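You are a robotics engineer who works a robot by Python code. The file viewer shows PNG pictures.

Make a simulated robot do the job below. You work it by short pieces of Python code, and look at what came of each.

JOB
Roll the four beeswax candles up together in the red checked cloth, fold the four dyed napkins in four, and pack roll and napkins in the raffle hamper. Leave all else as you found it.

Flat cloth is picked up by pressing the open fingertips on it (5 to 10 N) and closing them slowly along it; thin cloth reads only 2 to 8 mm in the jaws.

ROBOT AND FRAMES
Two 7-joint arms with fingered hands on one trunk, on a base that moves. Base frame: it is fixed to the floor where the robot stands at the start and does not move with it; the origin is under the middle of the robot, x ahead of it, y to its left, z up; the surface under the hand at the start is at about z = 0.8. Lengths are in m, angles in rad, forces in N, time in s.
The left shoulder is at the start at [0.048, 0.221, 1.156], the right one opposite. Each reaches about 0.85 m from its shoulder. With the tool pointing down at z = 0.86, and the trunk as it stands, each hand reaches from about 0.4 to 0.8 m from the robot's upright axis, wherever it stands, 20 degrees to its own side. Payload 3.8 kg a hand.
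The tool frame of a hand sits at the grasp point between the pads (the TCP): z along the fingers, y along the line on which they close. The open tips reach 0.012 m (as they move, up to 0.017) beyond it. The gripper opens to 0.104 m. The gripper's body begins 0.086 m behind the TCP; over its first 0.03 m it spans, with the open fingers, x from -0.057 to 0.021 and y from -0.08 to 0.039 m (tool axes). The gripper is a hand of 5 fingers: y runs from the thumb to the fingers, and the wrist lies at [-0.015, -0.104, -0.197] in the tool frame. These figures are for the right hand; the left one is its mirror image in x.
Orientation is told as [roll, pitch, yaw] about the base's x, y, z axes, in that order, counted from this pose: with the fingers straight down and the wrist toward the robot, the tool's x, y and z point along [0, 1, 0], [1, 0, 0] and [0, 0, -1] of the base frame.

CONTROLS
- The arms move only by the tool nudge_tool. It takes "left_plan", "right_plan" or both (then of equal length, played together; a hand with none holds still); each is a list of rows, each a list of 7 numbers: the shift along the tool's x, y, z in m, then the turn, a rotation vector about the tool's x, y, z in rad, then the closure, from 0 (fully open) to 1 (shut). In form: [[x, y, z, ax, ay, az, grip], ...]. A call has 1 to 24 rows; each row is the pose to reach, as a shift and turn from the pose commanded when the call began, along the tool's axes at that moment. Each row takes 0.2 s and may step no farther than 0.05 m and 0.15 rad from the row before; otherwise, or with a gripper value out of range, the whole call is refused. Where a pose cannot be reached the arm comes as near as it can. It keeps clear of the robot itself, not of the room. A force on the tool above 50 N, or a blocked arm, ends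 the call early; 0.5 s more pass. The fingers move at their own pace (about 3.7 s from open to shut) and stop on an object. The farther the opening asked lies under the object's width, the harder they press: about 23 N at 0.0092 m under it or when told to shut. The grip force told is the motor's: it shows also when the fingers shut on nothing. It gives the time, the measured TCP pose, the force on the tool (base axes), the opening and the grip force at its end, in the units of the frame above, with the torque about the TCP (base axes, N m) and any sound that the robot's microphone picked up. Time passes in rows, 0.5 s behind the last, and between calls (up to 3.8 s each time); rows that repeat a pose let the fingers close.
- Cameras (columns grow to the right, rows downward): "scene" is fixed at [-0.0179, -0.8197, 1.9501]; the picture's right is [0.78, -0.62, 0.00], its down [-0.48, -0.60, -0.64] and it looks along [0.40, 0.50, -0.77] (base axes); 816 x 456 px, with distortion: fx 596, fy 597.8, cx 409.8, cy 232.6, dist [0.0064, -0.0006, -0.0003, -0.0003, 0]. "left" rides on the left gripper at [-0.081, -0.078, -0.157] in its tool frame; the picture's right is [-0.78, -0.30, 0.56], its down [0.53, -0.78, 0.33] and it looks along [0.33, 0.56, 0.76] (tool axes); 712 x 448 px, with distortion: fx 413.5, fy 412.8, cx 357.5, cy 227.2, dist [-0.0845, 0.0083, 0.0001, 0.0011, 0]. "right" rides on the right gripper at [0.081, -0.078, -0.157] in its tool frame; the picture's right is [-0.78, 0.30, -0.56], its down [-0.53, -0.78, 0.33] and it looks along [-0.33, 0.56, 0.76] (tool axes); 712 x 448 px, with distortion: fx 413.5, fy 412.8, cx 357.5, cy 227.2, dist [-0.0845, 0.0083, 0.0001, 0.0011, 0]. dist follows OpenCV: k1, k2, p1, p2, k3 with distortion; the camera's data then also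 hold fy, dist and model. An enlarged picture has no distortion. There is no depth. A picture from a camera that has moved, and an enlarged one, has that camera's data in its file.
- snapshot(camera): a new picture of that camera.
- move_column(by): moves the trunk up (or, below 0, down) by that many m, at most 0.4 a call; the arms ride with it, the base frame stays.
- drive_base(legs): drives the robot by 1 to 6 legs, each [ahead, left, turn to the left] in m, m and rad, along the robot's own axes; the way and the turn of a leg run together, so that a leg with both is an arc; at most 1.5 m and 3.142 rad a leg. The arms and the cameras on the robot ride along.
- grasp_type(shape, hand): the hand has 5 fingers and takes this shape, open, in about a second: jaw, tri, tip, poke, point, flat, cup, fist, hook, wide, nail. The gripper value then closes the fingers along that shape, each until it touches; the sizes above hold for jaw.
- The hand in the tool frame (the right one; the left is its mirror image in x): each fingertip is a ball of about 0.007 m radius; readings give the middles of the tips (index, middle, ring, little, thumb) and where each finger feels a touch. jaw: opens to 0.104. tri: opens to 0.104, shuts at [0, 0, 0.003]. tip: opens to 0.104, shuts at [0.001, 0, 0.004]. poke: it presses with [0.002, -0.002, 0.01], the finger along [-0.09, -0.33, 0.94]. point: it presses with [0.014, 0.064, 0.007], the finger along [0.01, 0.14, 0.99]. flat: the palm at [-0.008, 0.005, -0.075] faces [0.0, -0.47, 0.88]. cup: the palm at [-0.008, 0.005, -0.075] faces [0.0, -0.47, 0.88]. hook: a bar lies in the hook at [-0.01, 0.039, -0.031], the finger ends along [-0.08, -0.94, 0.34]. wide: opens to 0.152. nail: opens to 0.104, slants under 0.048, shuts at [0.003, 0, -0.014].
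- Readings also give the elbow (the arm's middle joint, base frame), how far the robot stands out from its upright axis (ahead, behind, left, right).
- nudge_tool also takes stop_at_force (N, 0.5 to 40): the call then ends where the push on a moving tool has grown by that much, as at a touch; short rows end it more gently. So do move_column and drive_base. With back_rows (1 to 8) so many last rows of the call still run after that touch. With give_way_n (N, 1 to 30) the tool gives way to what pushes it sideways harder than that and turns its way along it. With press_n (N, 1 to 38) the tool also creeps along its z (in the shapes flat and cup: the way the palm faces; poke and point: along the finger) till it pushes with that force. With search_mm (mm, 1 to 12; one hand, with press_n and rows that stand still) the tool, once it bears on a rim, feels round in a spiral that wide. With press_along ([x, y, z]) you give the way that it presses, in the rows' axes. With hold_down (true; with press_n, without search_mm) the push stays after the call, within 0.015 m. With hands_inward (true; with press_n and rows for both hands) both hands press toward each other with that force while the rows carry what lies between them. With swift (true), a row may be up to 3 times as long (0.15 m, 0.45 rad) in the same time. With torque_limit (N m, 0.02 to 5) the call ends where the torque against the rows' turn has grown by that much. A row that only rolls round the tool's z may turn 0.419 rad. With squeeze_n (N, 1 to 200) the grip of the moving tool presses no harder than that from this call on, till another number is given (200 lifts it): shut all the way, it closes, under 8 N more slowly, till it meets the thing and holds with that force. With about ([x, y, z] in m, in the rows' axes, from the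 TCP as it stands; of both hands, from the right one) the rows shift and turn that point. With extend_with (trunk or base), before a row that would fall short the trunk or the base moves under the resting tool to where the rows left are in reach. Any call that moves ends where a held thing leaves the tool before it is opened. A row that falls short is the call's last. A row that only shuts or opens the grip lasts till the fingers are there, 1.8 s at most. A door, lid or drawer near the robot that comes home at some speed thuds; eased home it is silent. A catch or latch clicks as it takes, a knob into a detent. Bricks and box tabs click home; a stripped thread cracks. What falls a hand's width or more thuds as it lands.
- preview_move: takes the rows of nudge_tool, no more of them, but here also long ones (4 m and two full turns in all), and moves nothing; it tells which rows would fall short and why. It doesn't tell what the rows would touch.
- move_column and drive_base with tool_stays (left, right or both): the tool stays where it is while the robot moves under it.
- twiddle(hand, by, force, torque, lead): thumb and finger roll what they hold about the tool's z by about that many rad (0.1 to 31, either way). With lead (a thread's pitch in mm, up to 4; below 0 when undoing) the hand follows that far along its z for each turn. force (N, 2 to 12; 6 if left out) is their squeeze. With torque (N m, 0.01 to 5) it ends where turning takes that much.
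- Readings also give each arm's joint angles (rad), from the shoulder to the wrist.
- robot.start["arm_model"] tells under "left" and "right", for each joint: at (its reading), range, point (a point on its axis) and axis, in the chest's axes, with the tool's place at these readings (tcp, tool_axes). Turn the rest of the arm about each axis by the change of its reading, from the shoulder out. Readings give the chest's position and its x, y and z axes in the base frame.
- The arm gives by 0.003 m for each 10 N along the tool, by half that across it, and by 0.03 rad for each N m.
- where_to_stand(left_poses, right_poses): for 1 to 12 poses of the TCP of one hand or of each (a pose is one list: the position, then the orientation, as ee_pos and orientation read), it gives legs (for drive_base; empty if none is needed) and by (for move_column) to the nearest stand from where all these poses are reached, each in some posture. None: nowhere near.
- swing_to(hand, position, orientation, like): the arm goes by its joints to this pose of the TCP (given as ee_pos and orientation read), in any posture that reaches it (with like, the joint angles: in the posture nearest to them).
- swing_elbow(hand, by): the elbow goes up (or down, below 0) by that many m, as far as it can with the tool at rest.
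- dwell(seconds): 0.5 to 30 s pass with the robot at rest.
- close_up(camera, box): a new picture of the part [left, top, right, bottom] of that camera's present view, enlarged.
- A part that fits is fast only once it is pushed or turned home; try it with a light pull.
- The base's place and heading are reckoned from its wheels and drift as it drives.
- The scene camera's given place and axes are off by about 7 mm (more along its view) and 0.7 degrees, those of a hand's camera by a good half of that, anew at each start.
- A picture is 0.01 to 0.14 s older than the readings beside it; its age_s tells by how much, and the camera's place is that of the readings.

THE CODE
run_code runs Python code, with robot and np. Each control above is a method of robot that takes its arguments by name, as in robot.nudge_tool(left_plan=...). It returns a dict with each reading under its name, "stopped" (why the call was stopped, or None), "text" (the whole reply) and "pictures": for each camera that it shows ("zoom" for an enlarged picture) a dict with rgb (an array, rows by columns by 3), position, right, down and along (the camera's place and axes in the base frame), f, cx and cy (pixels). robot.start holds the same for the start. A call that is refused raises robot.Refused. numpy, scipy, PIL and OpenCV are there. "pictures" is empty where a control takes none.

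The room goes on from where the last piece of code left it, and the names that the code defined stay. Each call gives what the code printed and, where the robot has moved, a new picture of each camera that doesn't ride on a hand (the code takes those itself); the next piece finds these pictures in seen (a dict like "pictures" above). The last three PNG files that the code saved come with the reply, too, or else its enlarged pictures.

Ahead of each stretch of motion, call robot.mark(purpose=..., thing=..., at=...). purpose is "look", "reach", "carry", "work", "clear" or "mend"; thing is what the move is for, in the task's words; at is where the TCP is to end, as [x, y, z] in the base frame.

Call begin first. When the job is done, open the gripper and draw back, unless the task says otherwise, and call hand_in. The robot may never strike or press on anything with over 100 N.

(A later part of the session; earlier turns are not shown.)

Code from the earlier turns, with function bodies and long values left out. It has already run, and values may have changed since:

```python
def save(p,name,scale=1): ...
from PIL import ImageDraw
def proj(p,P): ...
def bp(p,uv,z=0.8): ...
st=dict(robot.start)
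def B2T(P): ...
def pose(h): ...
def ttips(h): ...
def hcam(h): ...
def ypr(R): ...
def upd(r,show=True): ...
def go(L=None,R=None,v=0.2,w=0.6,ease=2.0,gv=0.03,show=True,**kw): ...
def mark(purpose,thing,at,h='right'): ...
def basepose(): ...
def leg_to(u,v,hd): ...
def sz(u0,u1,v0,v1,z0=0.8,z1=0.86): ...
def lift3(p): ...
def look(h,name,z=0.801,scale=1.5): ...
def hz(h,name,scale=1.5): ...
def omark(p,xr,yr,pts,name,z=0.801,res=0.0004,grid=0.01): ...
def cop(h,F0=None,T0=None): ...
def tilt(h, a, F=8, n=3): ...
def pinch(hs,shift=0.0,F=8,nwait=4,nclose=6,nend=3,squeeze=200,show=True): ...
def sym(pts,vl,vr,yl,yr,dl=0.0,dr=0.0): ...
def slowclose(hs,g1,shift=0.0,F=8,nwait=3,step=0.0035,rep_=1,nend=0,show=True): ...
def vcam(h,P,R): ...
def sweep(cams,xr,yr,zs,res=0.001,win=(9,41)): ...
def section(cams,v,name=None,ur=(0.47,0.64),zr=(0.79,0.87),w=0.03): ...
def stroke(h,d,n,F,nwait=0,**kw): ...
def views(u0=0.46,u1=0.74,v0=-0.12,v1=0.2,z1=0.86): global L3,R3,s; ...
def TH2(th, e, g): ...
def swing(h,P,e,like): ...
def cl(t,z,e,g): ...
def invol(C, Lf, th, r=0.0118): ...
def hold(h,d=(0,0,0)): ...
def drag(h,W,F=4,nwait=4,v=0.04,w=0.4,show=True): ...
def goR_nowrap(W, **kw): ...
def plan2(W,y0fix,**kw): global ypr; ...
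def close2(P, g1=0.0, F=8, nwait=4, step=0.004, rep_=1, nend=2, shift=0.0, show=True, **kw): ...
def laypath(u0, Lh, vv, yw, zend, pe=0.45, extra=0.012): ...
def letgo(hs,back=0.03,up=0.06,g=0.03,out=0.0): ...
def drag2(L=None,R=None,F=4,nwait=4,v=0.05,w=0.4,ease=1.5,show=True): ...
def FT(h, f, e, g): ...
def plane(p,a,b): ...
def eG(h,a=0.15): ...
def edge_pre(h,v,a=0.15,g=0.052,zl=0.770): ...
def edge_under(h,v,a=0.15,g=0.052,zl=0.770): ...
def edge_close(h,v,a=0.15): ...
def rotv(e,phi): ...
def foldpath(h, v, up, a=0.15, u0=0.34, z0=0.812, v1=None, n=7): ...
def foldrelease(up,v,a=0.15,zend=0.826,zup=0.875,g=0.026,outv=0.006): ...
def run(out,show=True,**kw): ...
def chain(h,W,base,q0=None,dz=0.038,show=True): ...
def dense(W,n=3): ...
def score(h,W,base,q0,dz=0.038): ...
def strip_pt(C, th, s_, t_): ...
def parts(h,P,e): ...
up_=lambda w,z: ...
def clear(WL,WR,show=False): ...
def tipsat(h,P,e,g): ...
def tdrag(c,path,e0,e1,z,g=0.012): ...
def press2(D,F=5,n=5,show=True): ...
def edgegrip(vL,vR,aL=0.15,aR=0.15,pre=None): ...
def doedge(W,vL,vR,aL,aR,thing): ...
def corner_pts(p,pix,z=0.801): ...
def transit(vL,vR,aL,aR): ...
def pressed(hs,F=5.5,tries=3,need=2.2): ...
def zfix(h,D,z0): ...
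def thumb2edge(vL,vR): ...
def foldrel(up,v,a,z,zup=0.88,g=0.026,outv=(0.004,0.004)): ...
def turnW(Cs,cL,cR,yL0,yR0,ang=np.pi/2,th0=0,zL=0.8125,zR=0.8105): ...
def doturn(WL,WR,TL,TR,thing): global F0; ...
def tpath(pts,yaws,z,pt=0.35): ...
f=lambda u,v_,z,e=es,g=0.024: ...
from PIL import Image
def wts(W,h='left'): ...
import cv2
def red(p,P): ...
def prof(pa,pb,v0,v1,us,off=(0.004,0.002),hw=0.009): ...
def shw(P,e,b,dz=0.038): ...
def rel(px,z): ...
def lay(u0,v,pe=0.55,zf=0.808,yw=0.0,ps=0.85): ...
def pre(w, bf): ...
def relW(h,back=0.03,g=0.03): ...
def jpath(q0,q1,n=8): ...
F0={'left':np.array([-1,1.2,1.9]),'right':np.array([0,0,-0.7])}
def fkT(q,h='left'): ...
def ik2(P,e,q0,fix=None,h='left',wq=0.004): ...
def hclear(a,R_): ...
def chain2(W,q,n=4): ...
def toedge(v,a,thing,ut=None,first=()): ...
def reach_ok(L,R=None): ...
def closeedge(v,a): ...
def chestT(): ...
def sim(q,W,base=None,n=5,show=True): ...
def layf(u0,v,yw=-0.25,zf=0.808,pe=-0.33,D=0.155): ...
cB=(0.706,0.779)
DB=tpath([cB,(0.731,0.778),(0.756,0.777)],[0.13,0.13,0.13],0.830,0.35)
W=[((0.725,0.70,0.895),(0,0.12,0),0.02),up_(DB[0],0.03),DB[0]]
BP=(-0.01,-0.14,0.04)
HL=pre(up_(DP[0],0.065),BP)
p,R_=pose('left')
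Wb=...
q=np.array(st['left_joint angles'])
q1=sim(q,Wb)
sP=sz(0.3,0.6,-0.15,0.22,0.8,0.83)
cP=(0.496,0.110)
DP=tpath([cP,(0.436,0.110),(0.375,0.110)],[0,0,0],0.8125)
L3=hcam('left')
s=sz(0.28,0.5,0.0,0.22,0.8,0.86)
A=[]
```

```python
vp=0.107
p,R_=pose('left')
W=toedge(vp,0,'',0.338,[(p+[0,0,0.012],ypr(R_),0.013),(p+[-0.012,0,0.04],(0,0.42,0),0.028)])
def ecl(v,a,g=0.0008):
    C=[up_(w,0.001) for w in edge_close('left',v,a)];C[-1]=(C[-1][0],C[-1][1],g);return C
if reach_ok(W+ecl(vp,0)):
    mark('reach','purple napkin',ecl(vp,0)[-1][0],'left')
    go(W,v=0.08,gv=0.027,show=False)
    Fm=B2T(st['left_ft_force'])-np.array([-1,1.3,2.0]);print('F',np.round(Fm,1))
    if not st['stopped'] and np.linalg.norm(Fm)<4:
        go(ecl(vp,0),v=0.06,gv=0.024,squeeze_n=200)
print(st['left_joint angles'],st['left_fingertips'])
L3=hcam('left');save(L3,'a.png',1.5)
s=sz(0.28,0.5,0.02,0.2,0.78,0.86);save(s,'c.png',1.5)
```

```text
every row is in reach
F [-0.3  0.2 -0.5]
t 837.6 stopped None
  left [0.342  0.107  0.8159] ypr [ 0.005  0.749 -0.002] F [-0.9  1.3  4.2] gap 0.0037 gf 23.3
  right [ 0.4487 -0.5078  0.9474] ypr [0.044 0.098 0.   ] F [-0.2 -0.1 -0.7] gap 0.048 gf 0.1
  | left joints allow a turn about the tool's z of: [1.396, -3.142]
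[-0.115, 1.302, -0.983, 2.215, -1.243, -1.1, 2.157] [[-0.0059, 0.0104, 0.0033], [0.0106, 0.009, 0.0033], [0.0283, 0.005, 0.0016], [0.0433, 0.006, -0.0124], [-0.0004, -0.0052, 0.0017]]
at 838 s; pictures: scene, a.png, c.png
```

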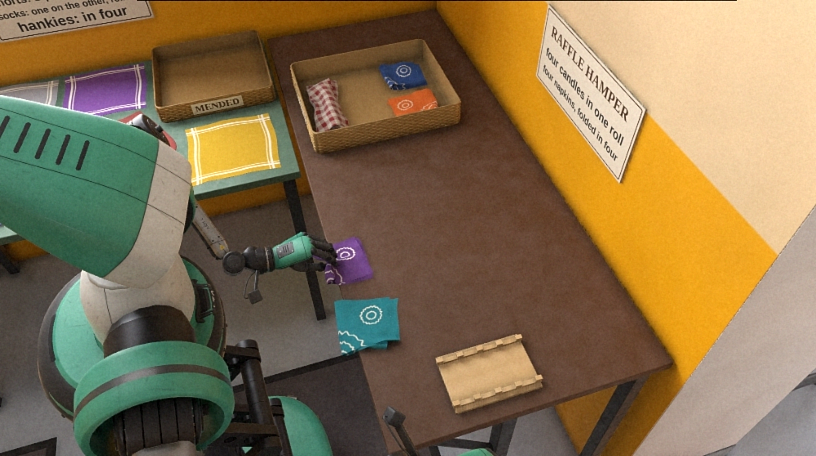

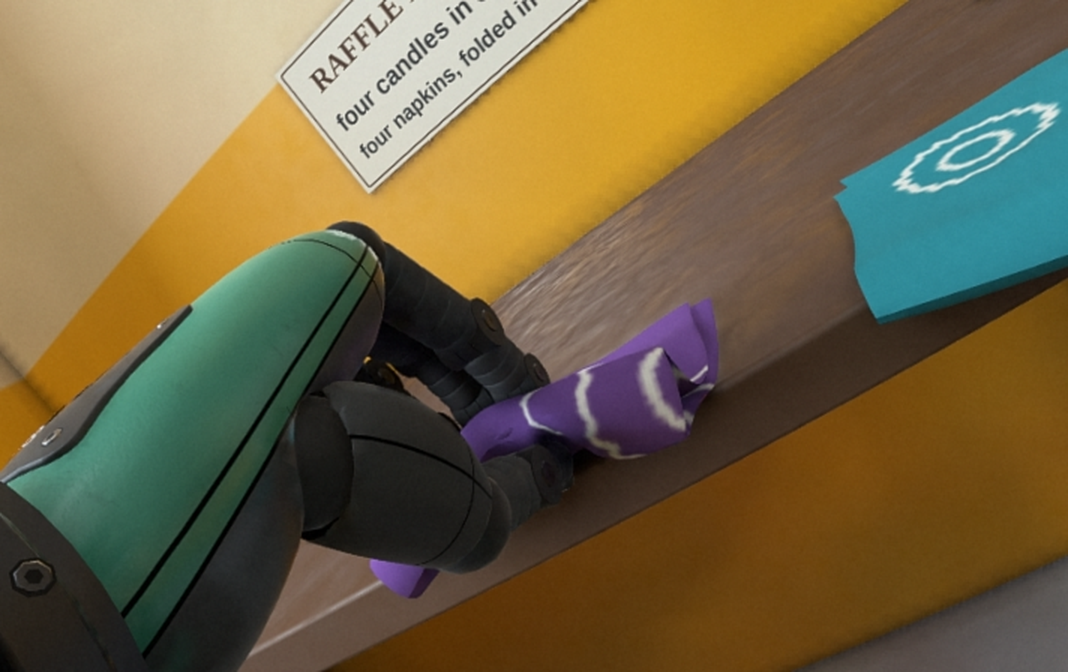

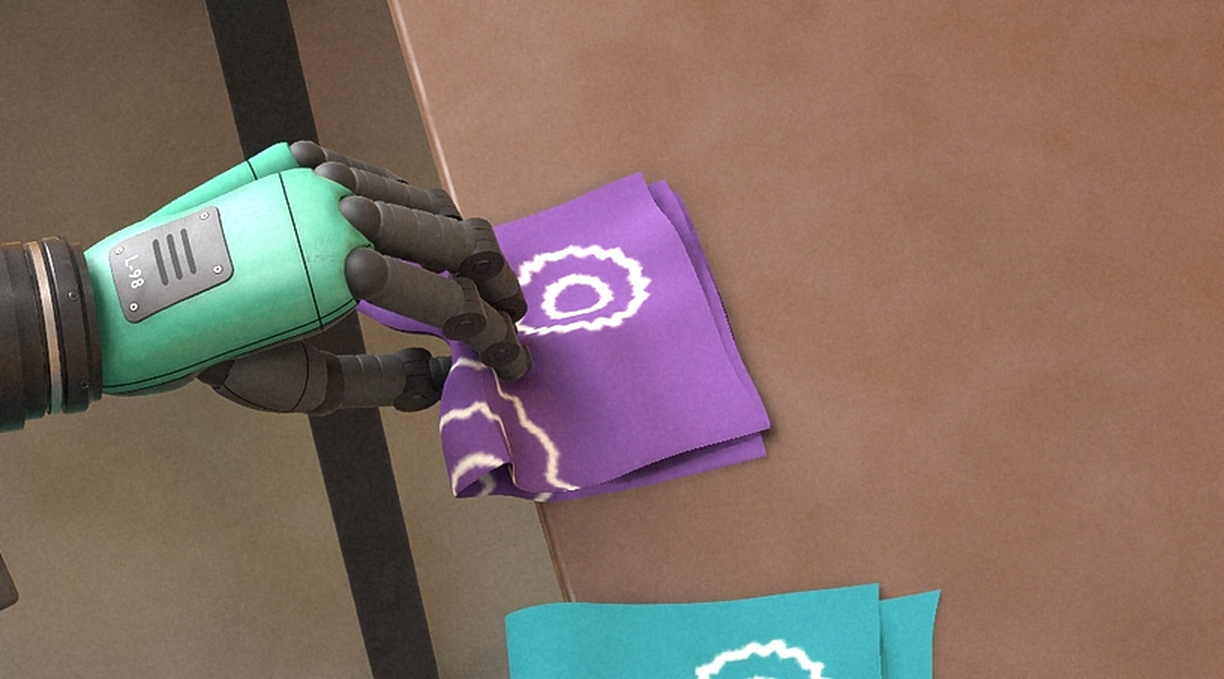

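```python
q=np.array(st['left_joint angles'])
WU=[((0.35,0.107,0.845),(0,0.72,0),None),((0.40,0.106,0.912),(0.02,0.58,0),None),((0.47,0.104,0.975),(0.04,0.4,0),None),((0.51,0.10,1.02),(0.04,0.25,0),None)]
q1=sim(q,WU)
BH=(0.11,0.18,-0.03)
def layr(v,yw=-0.1,ue=0.60,pe=-0.33):
    return [((ue-0.135,v,0.995),(yw,0.05,0),None),((ue-0.125,v,0.962),(yw,0.04,0),None),((ue-0.085,v,0.928),(yw,-0.06,0),None),((ue-0.048,v,0.89),(yw,-0.17,0),None),((ue-0.018,v,0.858),(yw,-0.27,0),None),((ue,v,0.837),(yw,pe,0),None)]
LR=layr(0.772)
W2=[((0.58,0.58,1.03),(-0.06,0.1,0),None),((0.495,0.74,1.025),(-0.1,0.05,0),None)]+LR
q2=sim(q1,W2,BH)
q3=sim(q2,[((0.61,0.772,0.853),(-0.1,-0.28,0),0),((0.61,0.76,0.91),(-0.05,-0.1,0),0),((0.60,0.55,0.935),(-0.05,0.2,0),0),((0.52,0.38,0.91),(-0.15,0.45,0),0)],BH)
```

```text
[0.35 0.11 0.81] [-0.12  1.3  -0.98  2.22 -1.24 -1.1   2.16] 0.000 elb [0.01 0.35 1.09]
[0.35 0.11 0.84] [-0.1   1.4  -0.95  2.33 -1.12 -1.1   2.1 ] 0.000 elb [0.02 0.35 1.12]
[0.4  0.11 0.91] [ 0.1   1.52 -0.77  2.5  -0.51 -0.99  1.82] 0.000 elb [0.04 0.36 1.16]
[0.47 0.1  0.98] [ 0.47  1.32 -0.63  2.39  0.3  -1.04  1.21] 0.000 elb [0.07 0.35 1.12]
[0.51 0.1  1.02] [ 0.78  1.1  -0.63  2.2   0.65 -1.28  0.89] 0.000 elb [0.13 0.33 1.1 ]
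[0.64 0.4  1.02] [ 0.78  1.1  -0.63  2.2   0.65 -1.28  0.89] 0.000 elb [0.27 0.65 1.1 ]
[0.58 0.58 1.03] [ 0.73  1.85 -0.7   2.08  1.45 -0.72  0.44] 0.000 elb [0.14 0.69 1.26]
[0.5  0.74 1.02] [ 1.06  2.07 -1.16  1.8   2.1  -0.73 -0.46] 0.000 elb [0.07 0.67 1.27]
[0.46 0.77 1.  ] [ 1.14  2.09 -1.33  1.74  2.2  -0.71 -0.65] 0.000 elb [0.06 0.67 1.26]
[0.48 0.77 0.96] [ 1.13  2.03 -1.38  1.71  2.19 -0.65 -0.66] 0.000 elb [0.07 0.68 1.25]
[0.52 0.77 0.93] [ 1.03  1.82 -1.29  1.55  2.03 -0.72 -0.52] 0.000 elb [0.13 0.69 1.23]
[0.55 0.77 0.89] [ 1.03  1.59 -1.23  1.34  1.86 -0.85 -0.43] 0.000 elb [0.18 0.69 1.19]
[0.58 0.77 0.86] [ 1.08  1.37 -1.22  1.09  1.74 -0.97 -0.44] 0.000 elb [0.24 0.68 1.16]
[0.6  0.77 0.84] [ 1.12  1.21 -1.23  0.88  1.69 -1.04 -0.48] 0.000 elb [0.28 0.66 1.14]
[0.6  0.77 0.84] [ 1.12  1.21 -1.23  0.88  1.69 -1.04 -0.48] 0.000 elb [0.28 0.66 1.14]
[0.61 0.77 0.85] [ 1.13  1.23 -1.21  0.91  1.7  -1.02 -0.48] 0.000 elb [0.27 0.66 1.14]
[0.61 0.76 0.91] [ 1.11  1.46 -1.19  1.24  1.74 -0.87 -0.33] 0.000 elb [0.22 0.69 1.17]
[0.6  0.55 0.94] [ 1.08  1.66 -1.28  2.09  0.85 -0.58  0.83] 0.000 elb [0.17 0.69 1.2 ]
[0.52 0.38 0.91] [ 0.62  1.5  -1.2   2.51 -0.25 -0.9   1.63] 0.003 elb [0.19 0.69 1.16]
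at 838 s; pictures: none, as the robot has not moved
```

```python
mark('carry','purple napkin',LR[-1][0],'left')
WU[1]=((0.405,0.106,0.908),(0.02,0.56,0),None)
if reach_ok(WU):
    r=go(WU,v=0.13,show=False);print(st['left_joint angles'],st['left_finger_gap'],st['left_gripper_force'],st['left_fingertips'])
    L3=hcam('left');save(L3,'b.png',1.2)
    if not r['stopped']:
        upd(robot.drive_base(legs=[leg_to(*BH)]),False);print(basepose())
        if not st['stopped'] and reach_ok(W2):
            go(W2[:3],v=0.15,w=0.5,ease=3)
print(st['left_joint angles'])
L3=hcam('left');save(L3,'a.png',1.5)
s=sz(0.38,0.7,0.65,0.88,0.8,1.02);save(s,'c.png',1.5)
```

```text
every row is in reach
[0.78, 1.086, -0.641, 2.189, 0.637, -1.274, 0.88] 0.0037 22.8 [[-0.0051, 0.0115, 0.0047], [0.0097, 0.0093, 0.0034], [0.0273, 0.0027, 0.0005], [0.0429, 0.0059, -0.0117], [-0.0004, -0.0052, 0.0017]]
[ 0.1052  0.1789 -0.0292]
every row is in reach
t 848.3 stopped None
  left [0.4651 0.7724 0.9965] ypr [-0.099  0.051 -0.004] F [-1.4  1.   1.5] gap 0.0037 gf 22.8
  right [ 0.5333 -0.2066  0.9476] ypr [-0.026  0.097 -0.002] F [-0.  -0.2 -0.7] gap 0.048 gf 0.0
  | left joints allow a turn about the tool's z of: [1.745, -0.524]
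[1.072, 2.149, -1.272, 1.812, 2.231, -0.67, -0.634]
at 849 s; pictures: scene, b.png, a.png, c.png
```

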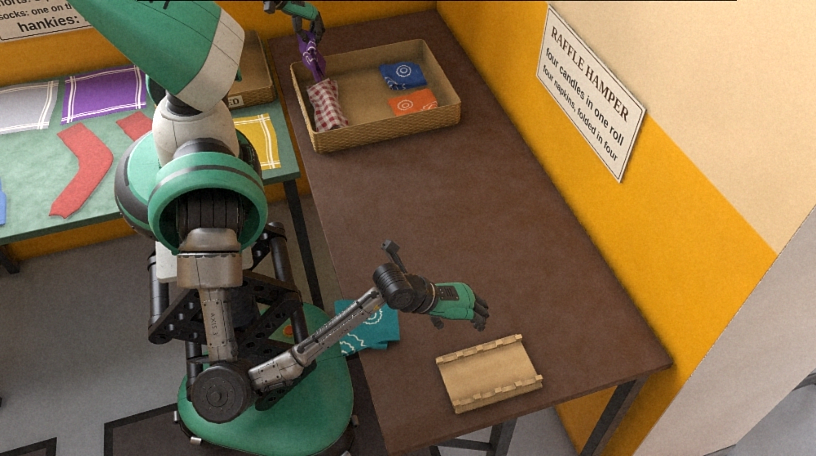

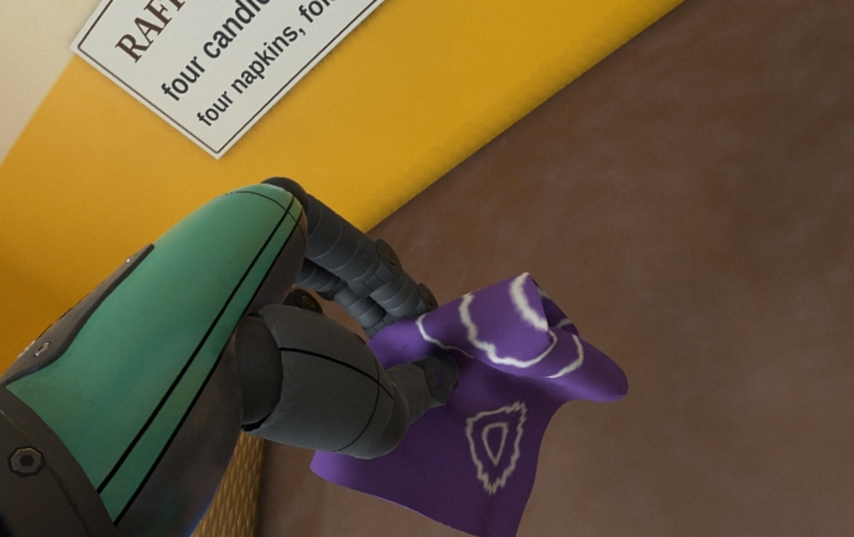

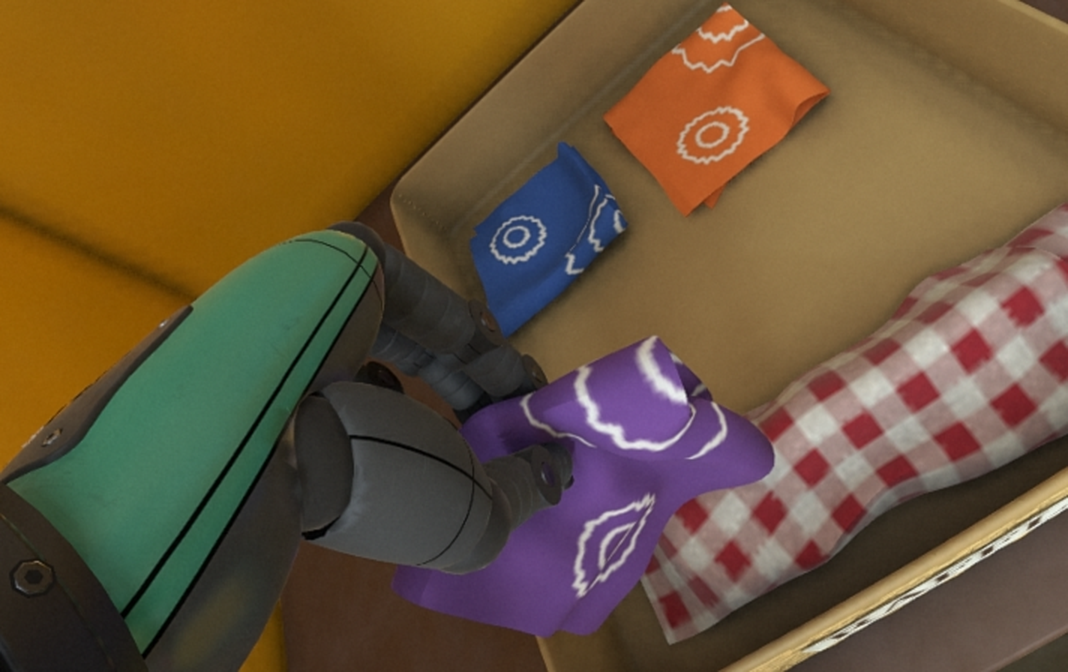

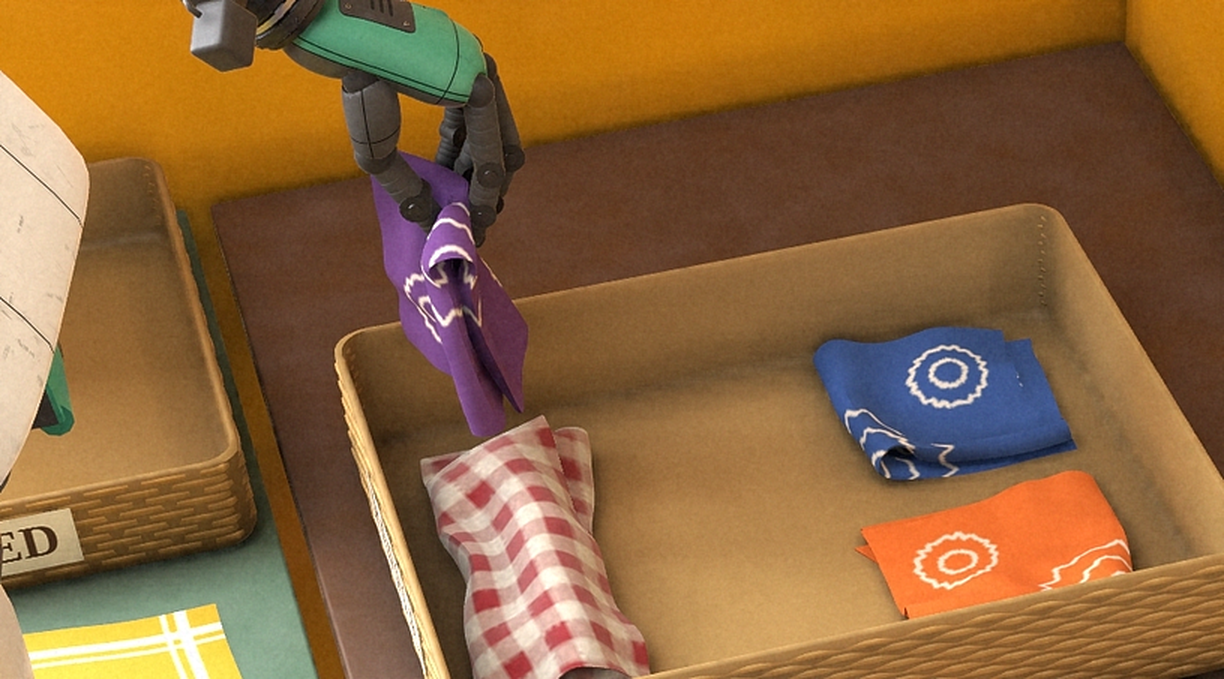

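```python
mark('carry','purple napkin',LR[-1][0],'left')
go(LR[1:4],v=0.07)
print(st['left_joint angles'])
L3=hcam('left');save(L3,'a.png',1.5)
s=sz(0.42,0.7,0.66,0.88,0.8,0.93);save(s,'c.png',1.5)
```

```text
t 851.4 stopped None
  left [0.5516 0.7715 0.8903] ypr [-0.101 -0.175  0.   ] F [-1.7  0.9  1.5] gap 0.0037 gf 22.3
  right [ 0.5333 -0.2058  0.9478] ypr [-0.026  0.097 -0.002] F [ 0.  -0.1 -0.7] gap 0.048 gf 0.1
  | left joints allow a turn about the tool's z of: [0.873, -2.793]
[0.916, 1.637, -1.112, 1.429, 1.817, -0.833, -0.365]
at 851 s; pictures: scene, a.png, c.png
```

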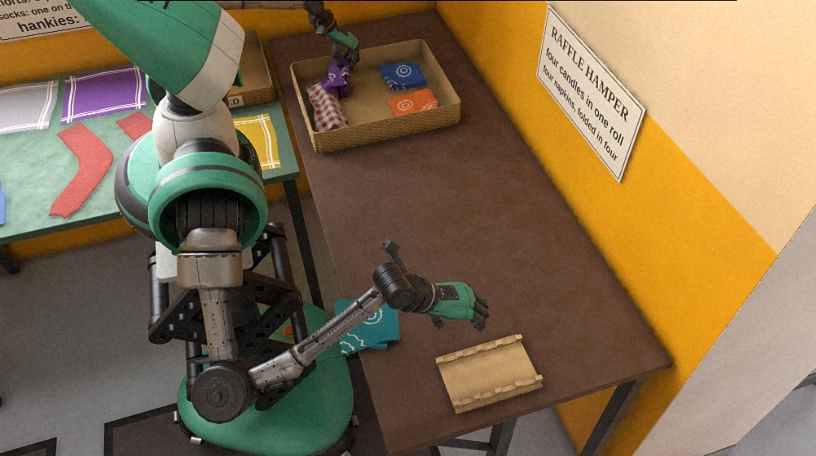

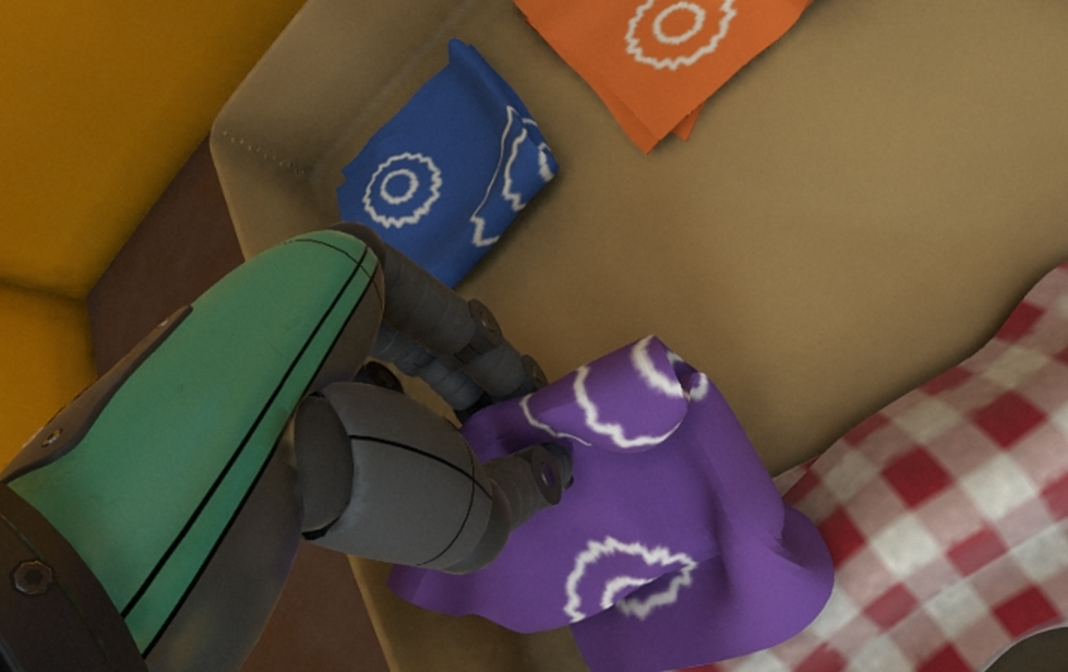

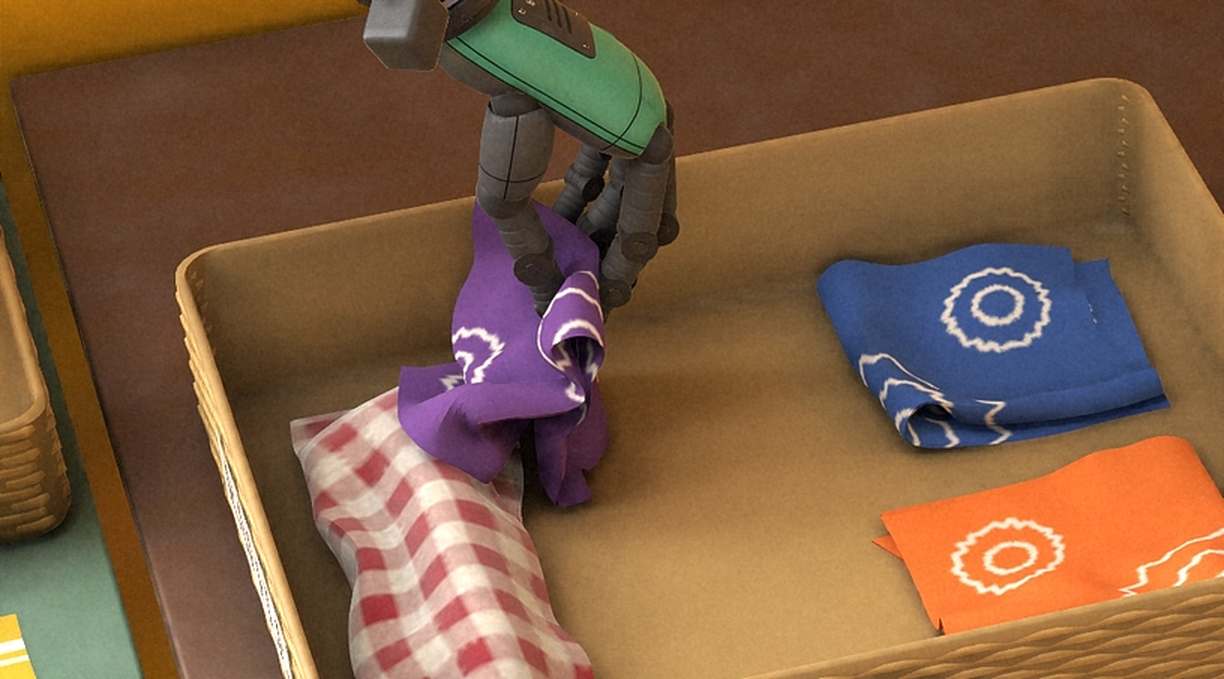

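```python
s=sz(0.47,0.6,0.7,0.84,0.8,0.9);save(s,'c.png',1.5)
omark(s,(0.44,0.70),(0.64,0.88),[pose('left')[0]],'b.png',z=0.812,res=0.0003)
```

```text
at 851 s; pictures: c.png, b.png
```

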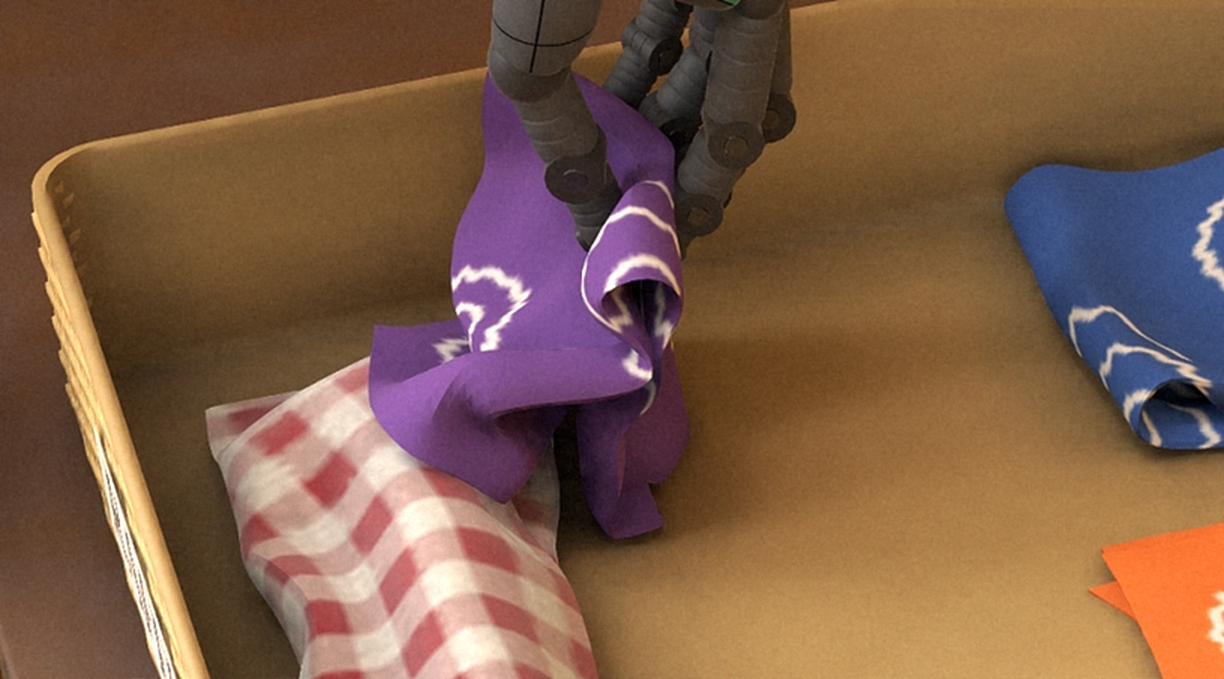

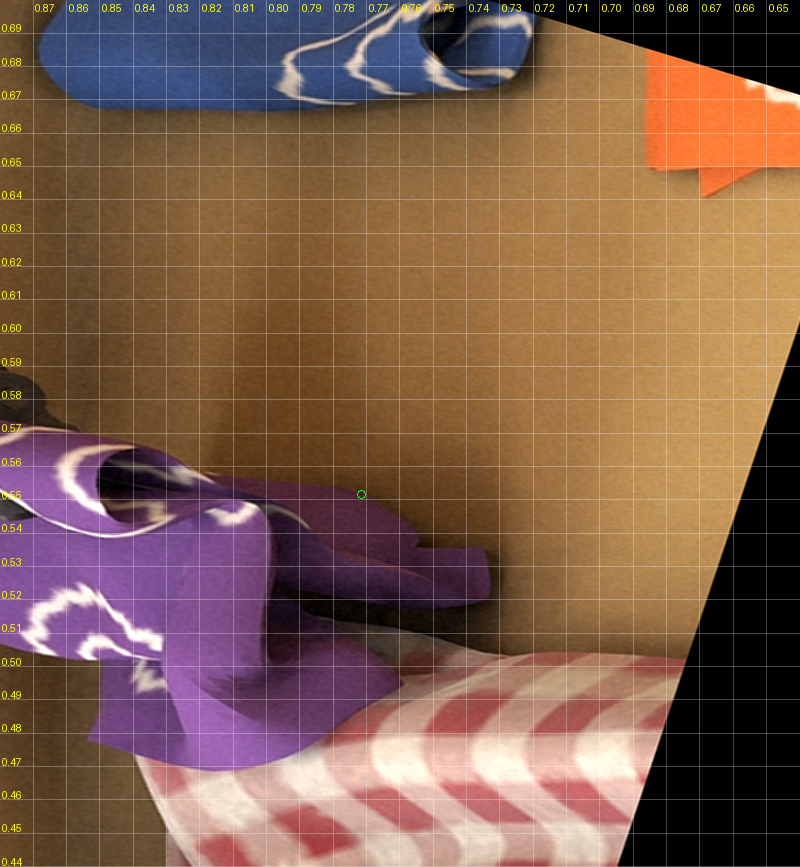

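```python
W=[((0.585,0.772,0.883),(-0.1,-0.22,0),None),((0.615,0.772,0.865),(-0.1,-0.27,0),None)]
if reach_ok(W+[((0.632,0.772,0.84),(-0.08,-0.3,0),None)]):
    go(W,v=0.06)
print(st['left_joint angles'])
L3=hcam('left');save(L3,'a.png',1.5)
s=sz(0.47,0.66,0.7,0.84,0.8,0.9);save(s,'c.png',1.5)
```

```text
every row is in reach
t 853.8 stopped None
  left [0.6151 0.7726 0.8655] ypr [-0.097 -0.264  0.002] F [-1.6  0.9  1.5] gap 0.0037 gf 22.8
  right [ 0.5332 -0.2059  0.9478] ypr [-0.026  0.097 -0.002] F [-0.1 -0.  -0.8] gap 0.048 gf 0.1
  | left joints allow a turn about the tool's z of: [0.349, -1.92]
[1.049, 1.285, -1.052, 1.047, 1.599, -1.052, -0.391]
at 854 s; pictures: scene, a.png, c.png
```

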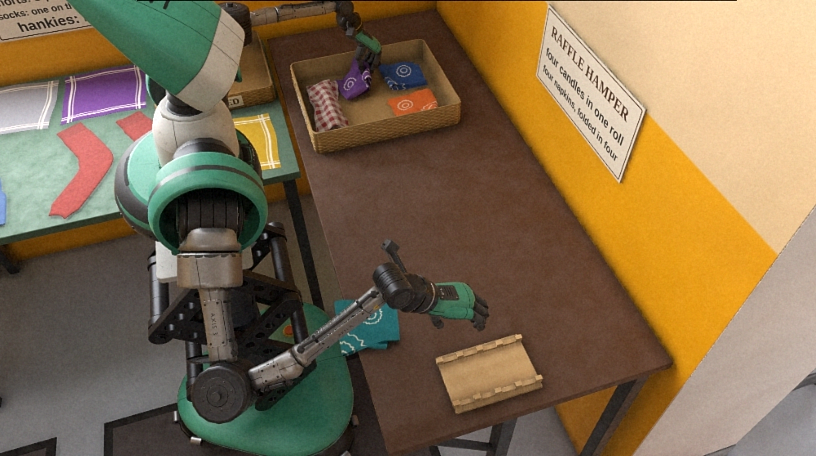

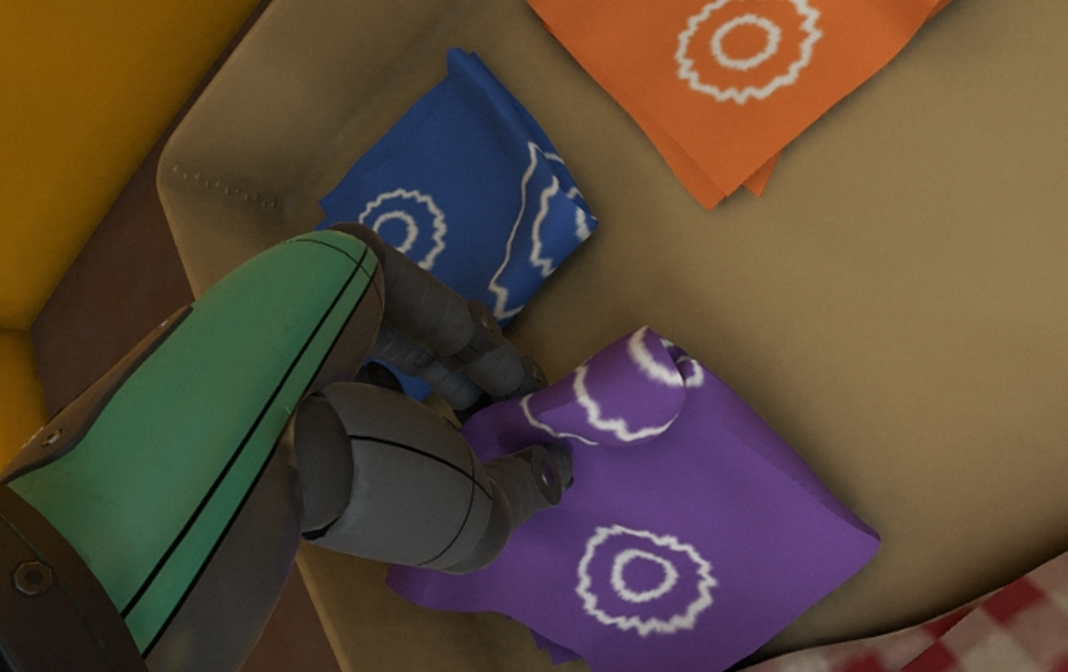

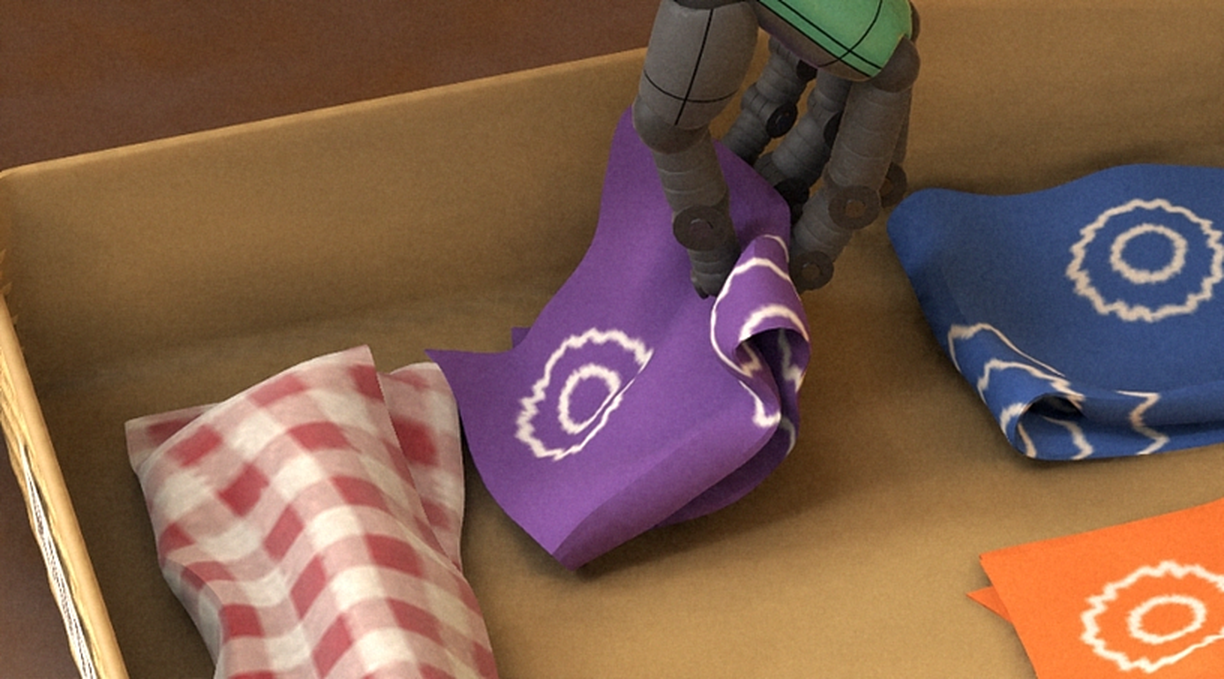

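```python
e=(-0.08,-0.31,0)
W=[((0.629,0.773,0.851),(-0.09,-0.29,0),None),((0.636,0.773,0.838),e,None)]
Wr=[((0.635,0.773,0.846),e,0.02),((0.638,0.772,0.866),(-0.07,-0.25,0),0.03),((0.635,0.765,0.91),(-0.05,-0.08,0),0.032)]
if reach_ok(W+Wr):
    r=go(W,v=0.05)
    L3=hcam('left');save(L3,'b.png',1.2)
    mark('clear','purple napkin',Wr[-1][0],'left')
    go(Wr,v=0.06,gv=0.024)
L3=hcam('left');save(L3,'a.png',1.5)
s=sz(0.47,0.7,0.68,0.86,0.8,0.88);save(s,'c.png',1.5)
```

```text
every row is in reach
t 855.5 stopped None
  left [0.6365 0.773  0.8382] ypr [-0.082 -0.312  0.   ] F [-1.6  0.9  1.9] gap 0.0037 gf 22.7
  right [ 0.5334 -0.206   0.9477] ypr [-0.026  0.097 -0.002] F [ 0.3 -0.3 -0.8] gap 0.048 gf 0.0
  | left joints allow a turn about the tool's z of: [0.0, -1.571]
t 858.0 stopped None
  left [0.635  0.7651 0.91  ] ypr [-0.052 -0.079  0.006] F [-1.6  1.1  1.5] gap 0.031 gf 0.1
  right [ 0.5331 -0.206   0.9478] ypr [-0.026  0.097 -0.002] F [ 0.1  0.  -0.7] gap 0.048 gf 0.1
  | left joints allow a turn about the tool's z of: [0.524, -2.269]
at 858 s; pictures: scene, b.png, a.png, c.png
```

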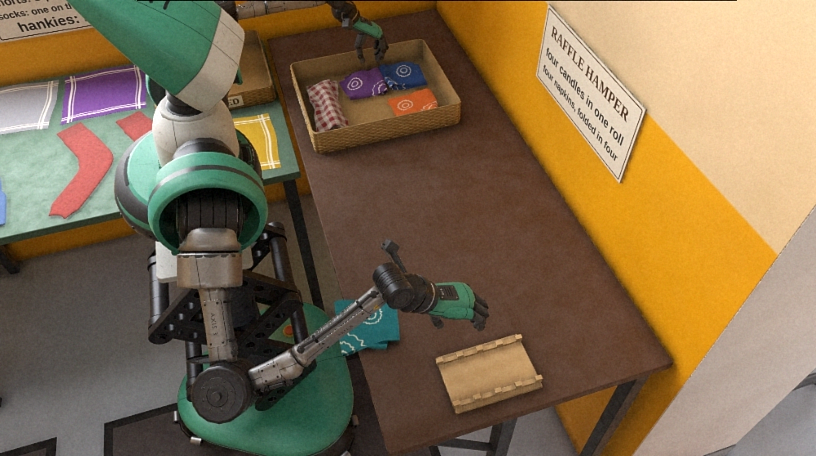

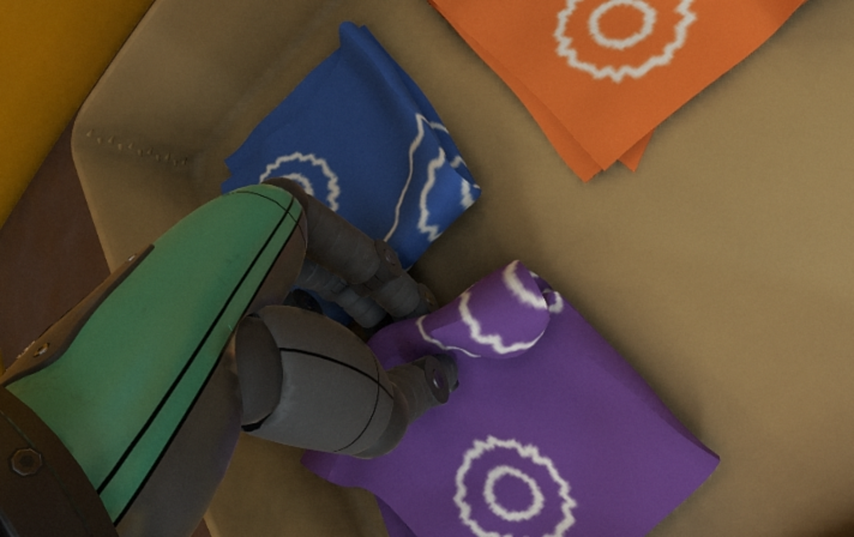

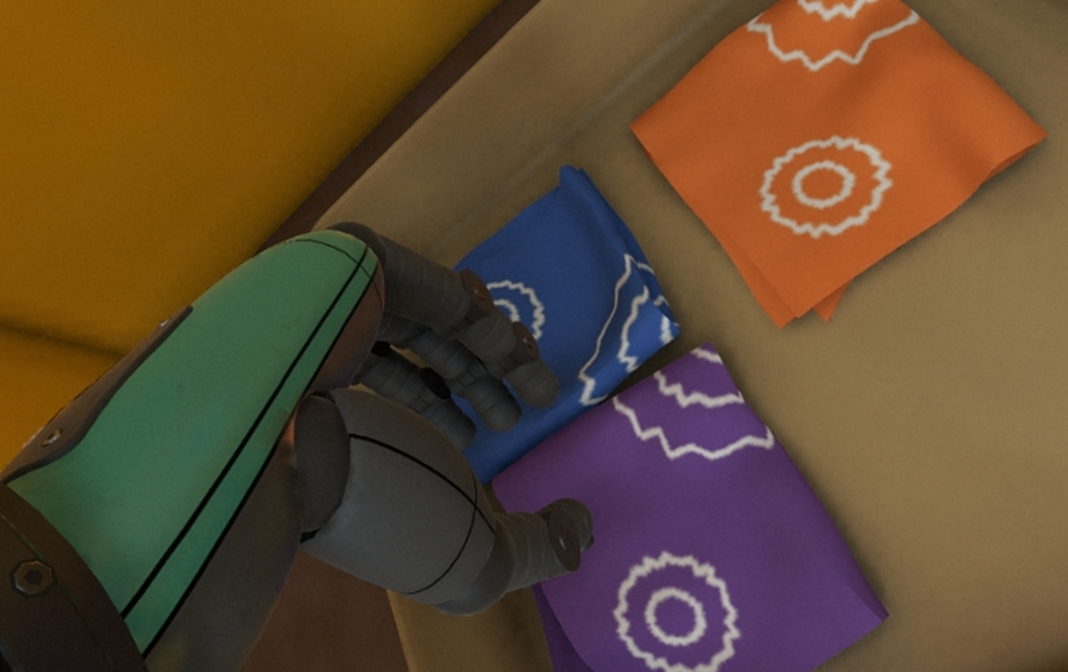

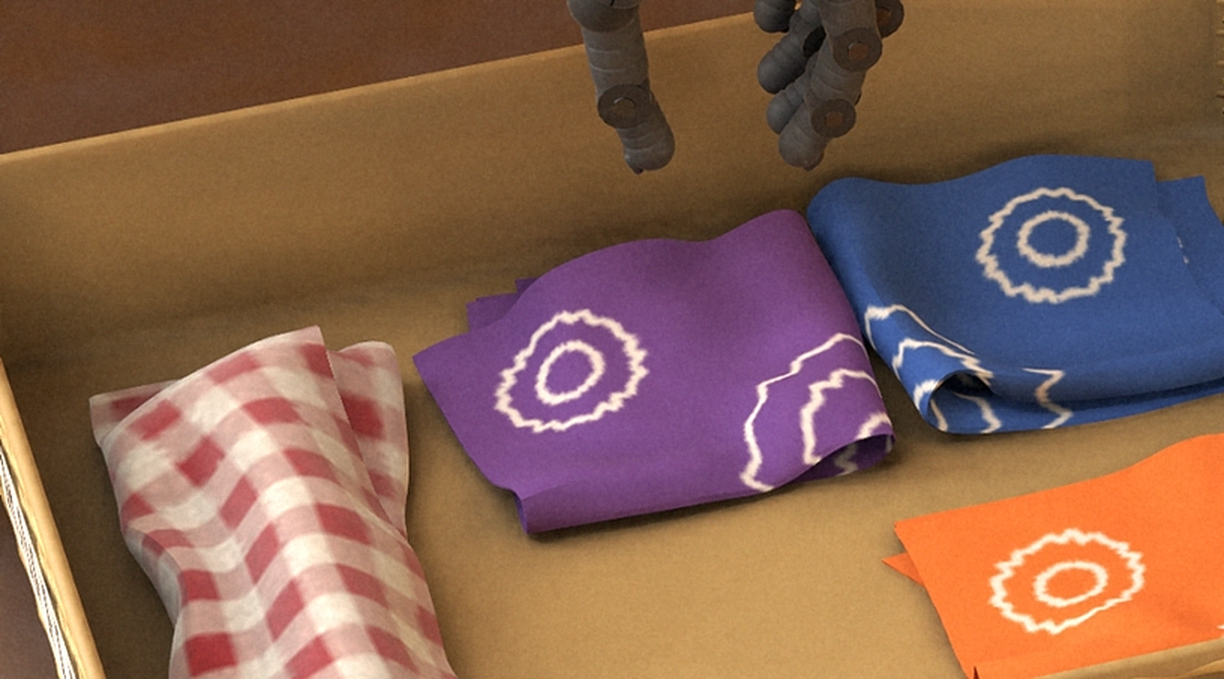

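```python
omark(s,(0.48,0.72),(0.66,0.88),[],'b.png',z=0.814,res=0.0003)
omark(L3,(0.48,0.72),(0.66,0.88),[],'a.png',z=0.818,res=0.0003)
for px in[(415,358),(468,303),(517,283),(528,530),(890,455),(800,212),(650,240)]: print(px,np.round(bp(s,np.array(px)/1.5,0.812),3),np.round(bp(s,np.array(px)/1.5,0.83),3))
```

```text
(415, 358) [0.527 0.817 0.812] [0.523 0.791 0.83 ]
(468, 303) [0.551 0.84  0.812] [0.546 0.815 0.83 ]
(517, 283) [0.568 0.846 0.812] [0.564 0.82  0.83 ]
(528, 530) [0.54  0.718 0.812] [0.536 0.695 0.83 ]
(890, 455) [0.658 0.719 0.812] [0.652 0.695 0.83 ]
(800, 212) [0.667 0.854 0.812] [0.66  0.828 0.83 ]
(650, 240) [0.616 0.855 0.812] [0.61  0.829 0.83 ]
at 858 s; pictures: b.png, a.png
```

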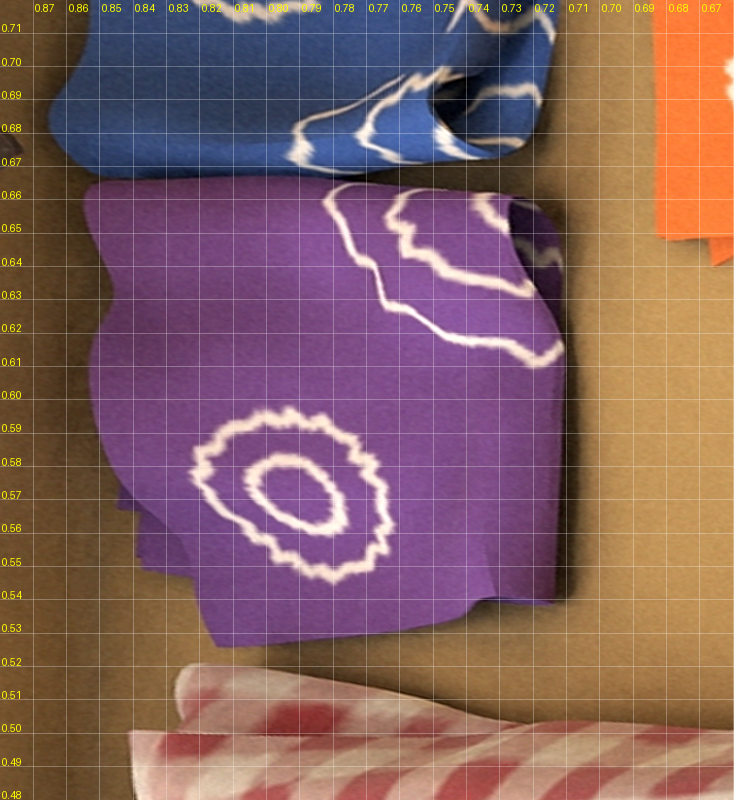

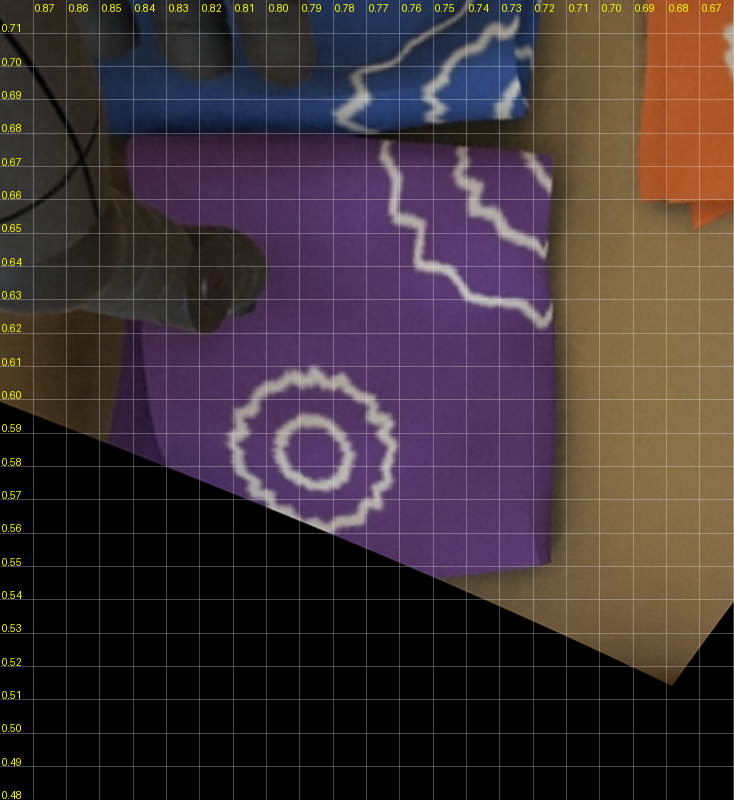

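```python
T=ttips('left');s=sz(0.5,0.7,0.7,0.86,0.8,0.93)
im=Image.fromarray(s['rgb'].astype(np.uint8)).resize((1224,679),Image.LANCZOS);d=ImageDraw.Draw(im)
for q in proj(s,np.array(T))*1.5: d.ellipse([q[0]-4,q[1]-4,q[0]+4,q[1]+4],outline=(0,255,0))
im.save('c.png');print(T, proj(s,np.array([T[4],T[4]+[0.01,0,0],T[4]+[0,0.01,0],T[4]+[0,0,0.01]]))*1.5)
print(prof.__name__)
def prof2(pa,pb,pts,off,hw=0.012):
    for u,v in pts:
        U,V=np.meshgrid(np.arange(u-hw,u+hw,0.0006),np.arange(v-hw,v+hw,0.0006),indexing='ij');best=[]
        for z in np.arange(0.805,0.85,0.001):
            P=np.dstack([U,V,np.full_like(U,z)])
            def g(p,P):
                q=proj(p,P.reshape(-1,3)).astype(np.float32).reshape(*P.shape[:2],2);return cv2.remap(np.asarray(p['rgb']).astype(np.float32)[...,1],q[...,0],q[...,1],cv2.INTER_LINEAR)
            a=g(pa,P);b_=g(pb,P+[*off,0]);a-=a.mean();b_-=b_.mean();best.append((round(float((a*b_).sum()/np.sqrt((a*a).sum()*(b_*b_).sum())),2),round(z,3)))
        print((u,v),max(best))
prof2(L3,s,[(0.584,0.788),(0.584,0.808),(0.584,0.766),(0.605,0.788),(0.635,0.745)],(-0.013,-0.002))
```

```text
[[0.6568 0.757  0.9035]
 [0.6577 0.7743 0.904 ]
 [0.6592 0.7918 0.9087]
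 [0.6631 0.8066 0.9198]
 [0.612  0.7662 0.9093]] [[654.1585 242.7183]
 [682.4039 237.3061]
 [646.6448 226.7729]
 [652.1595 217.27  ]]
prof
(0.584, 0.788) (0.69, np.float64(0.822))
(0.584, 0.808) (0.62, np.float64(0.826))
(0.584, 0.766) (0.55, np.float64(0.817))
(0.605, 0.788) (0.94, np.float64(0.822))
(0.635, 0.745) (0.71, np.float64(0.825))
at 858 s; pictures: c.png
```

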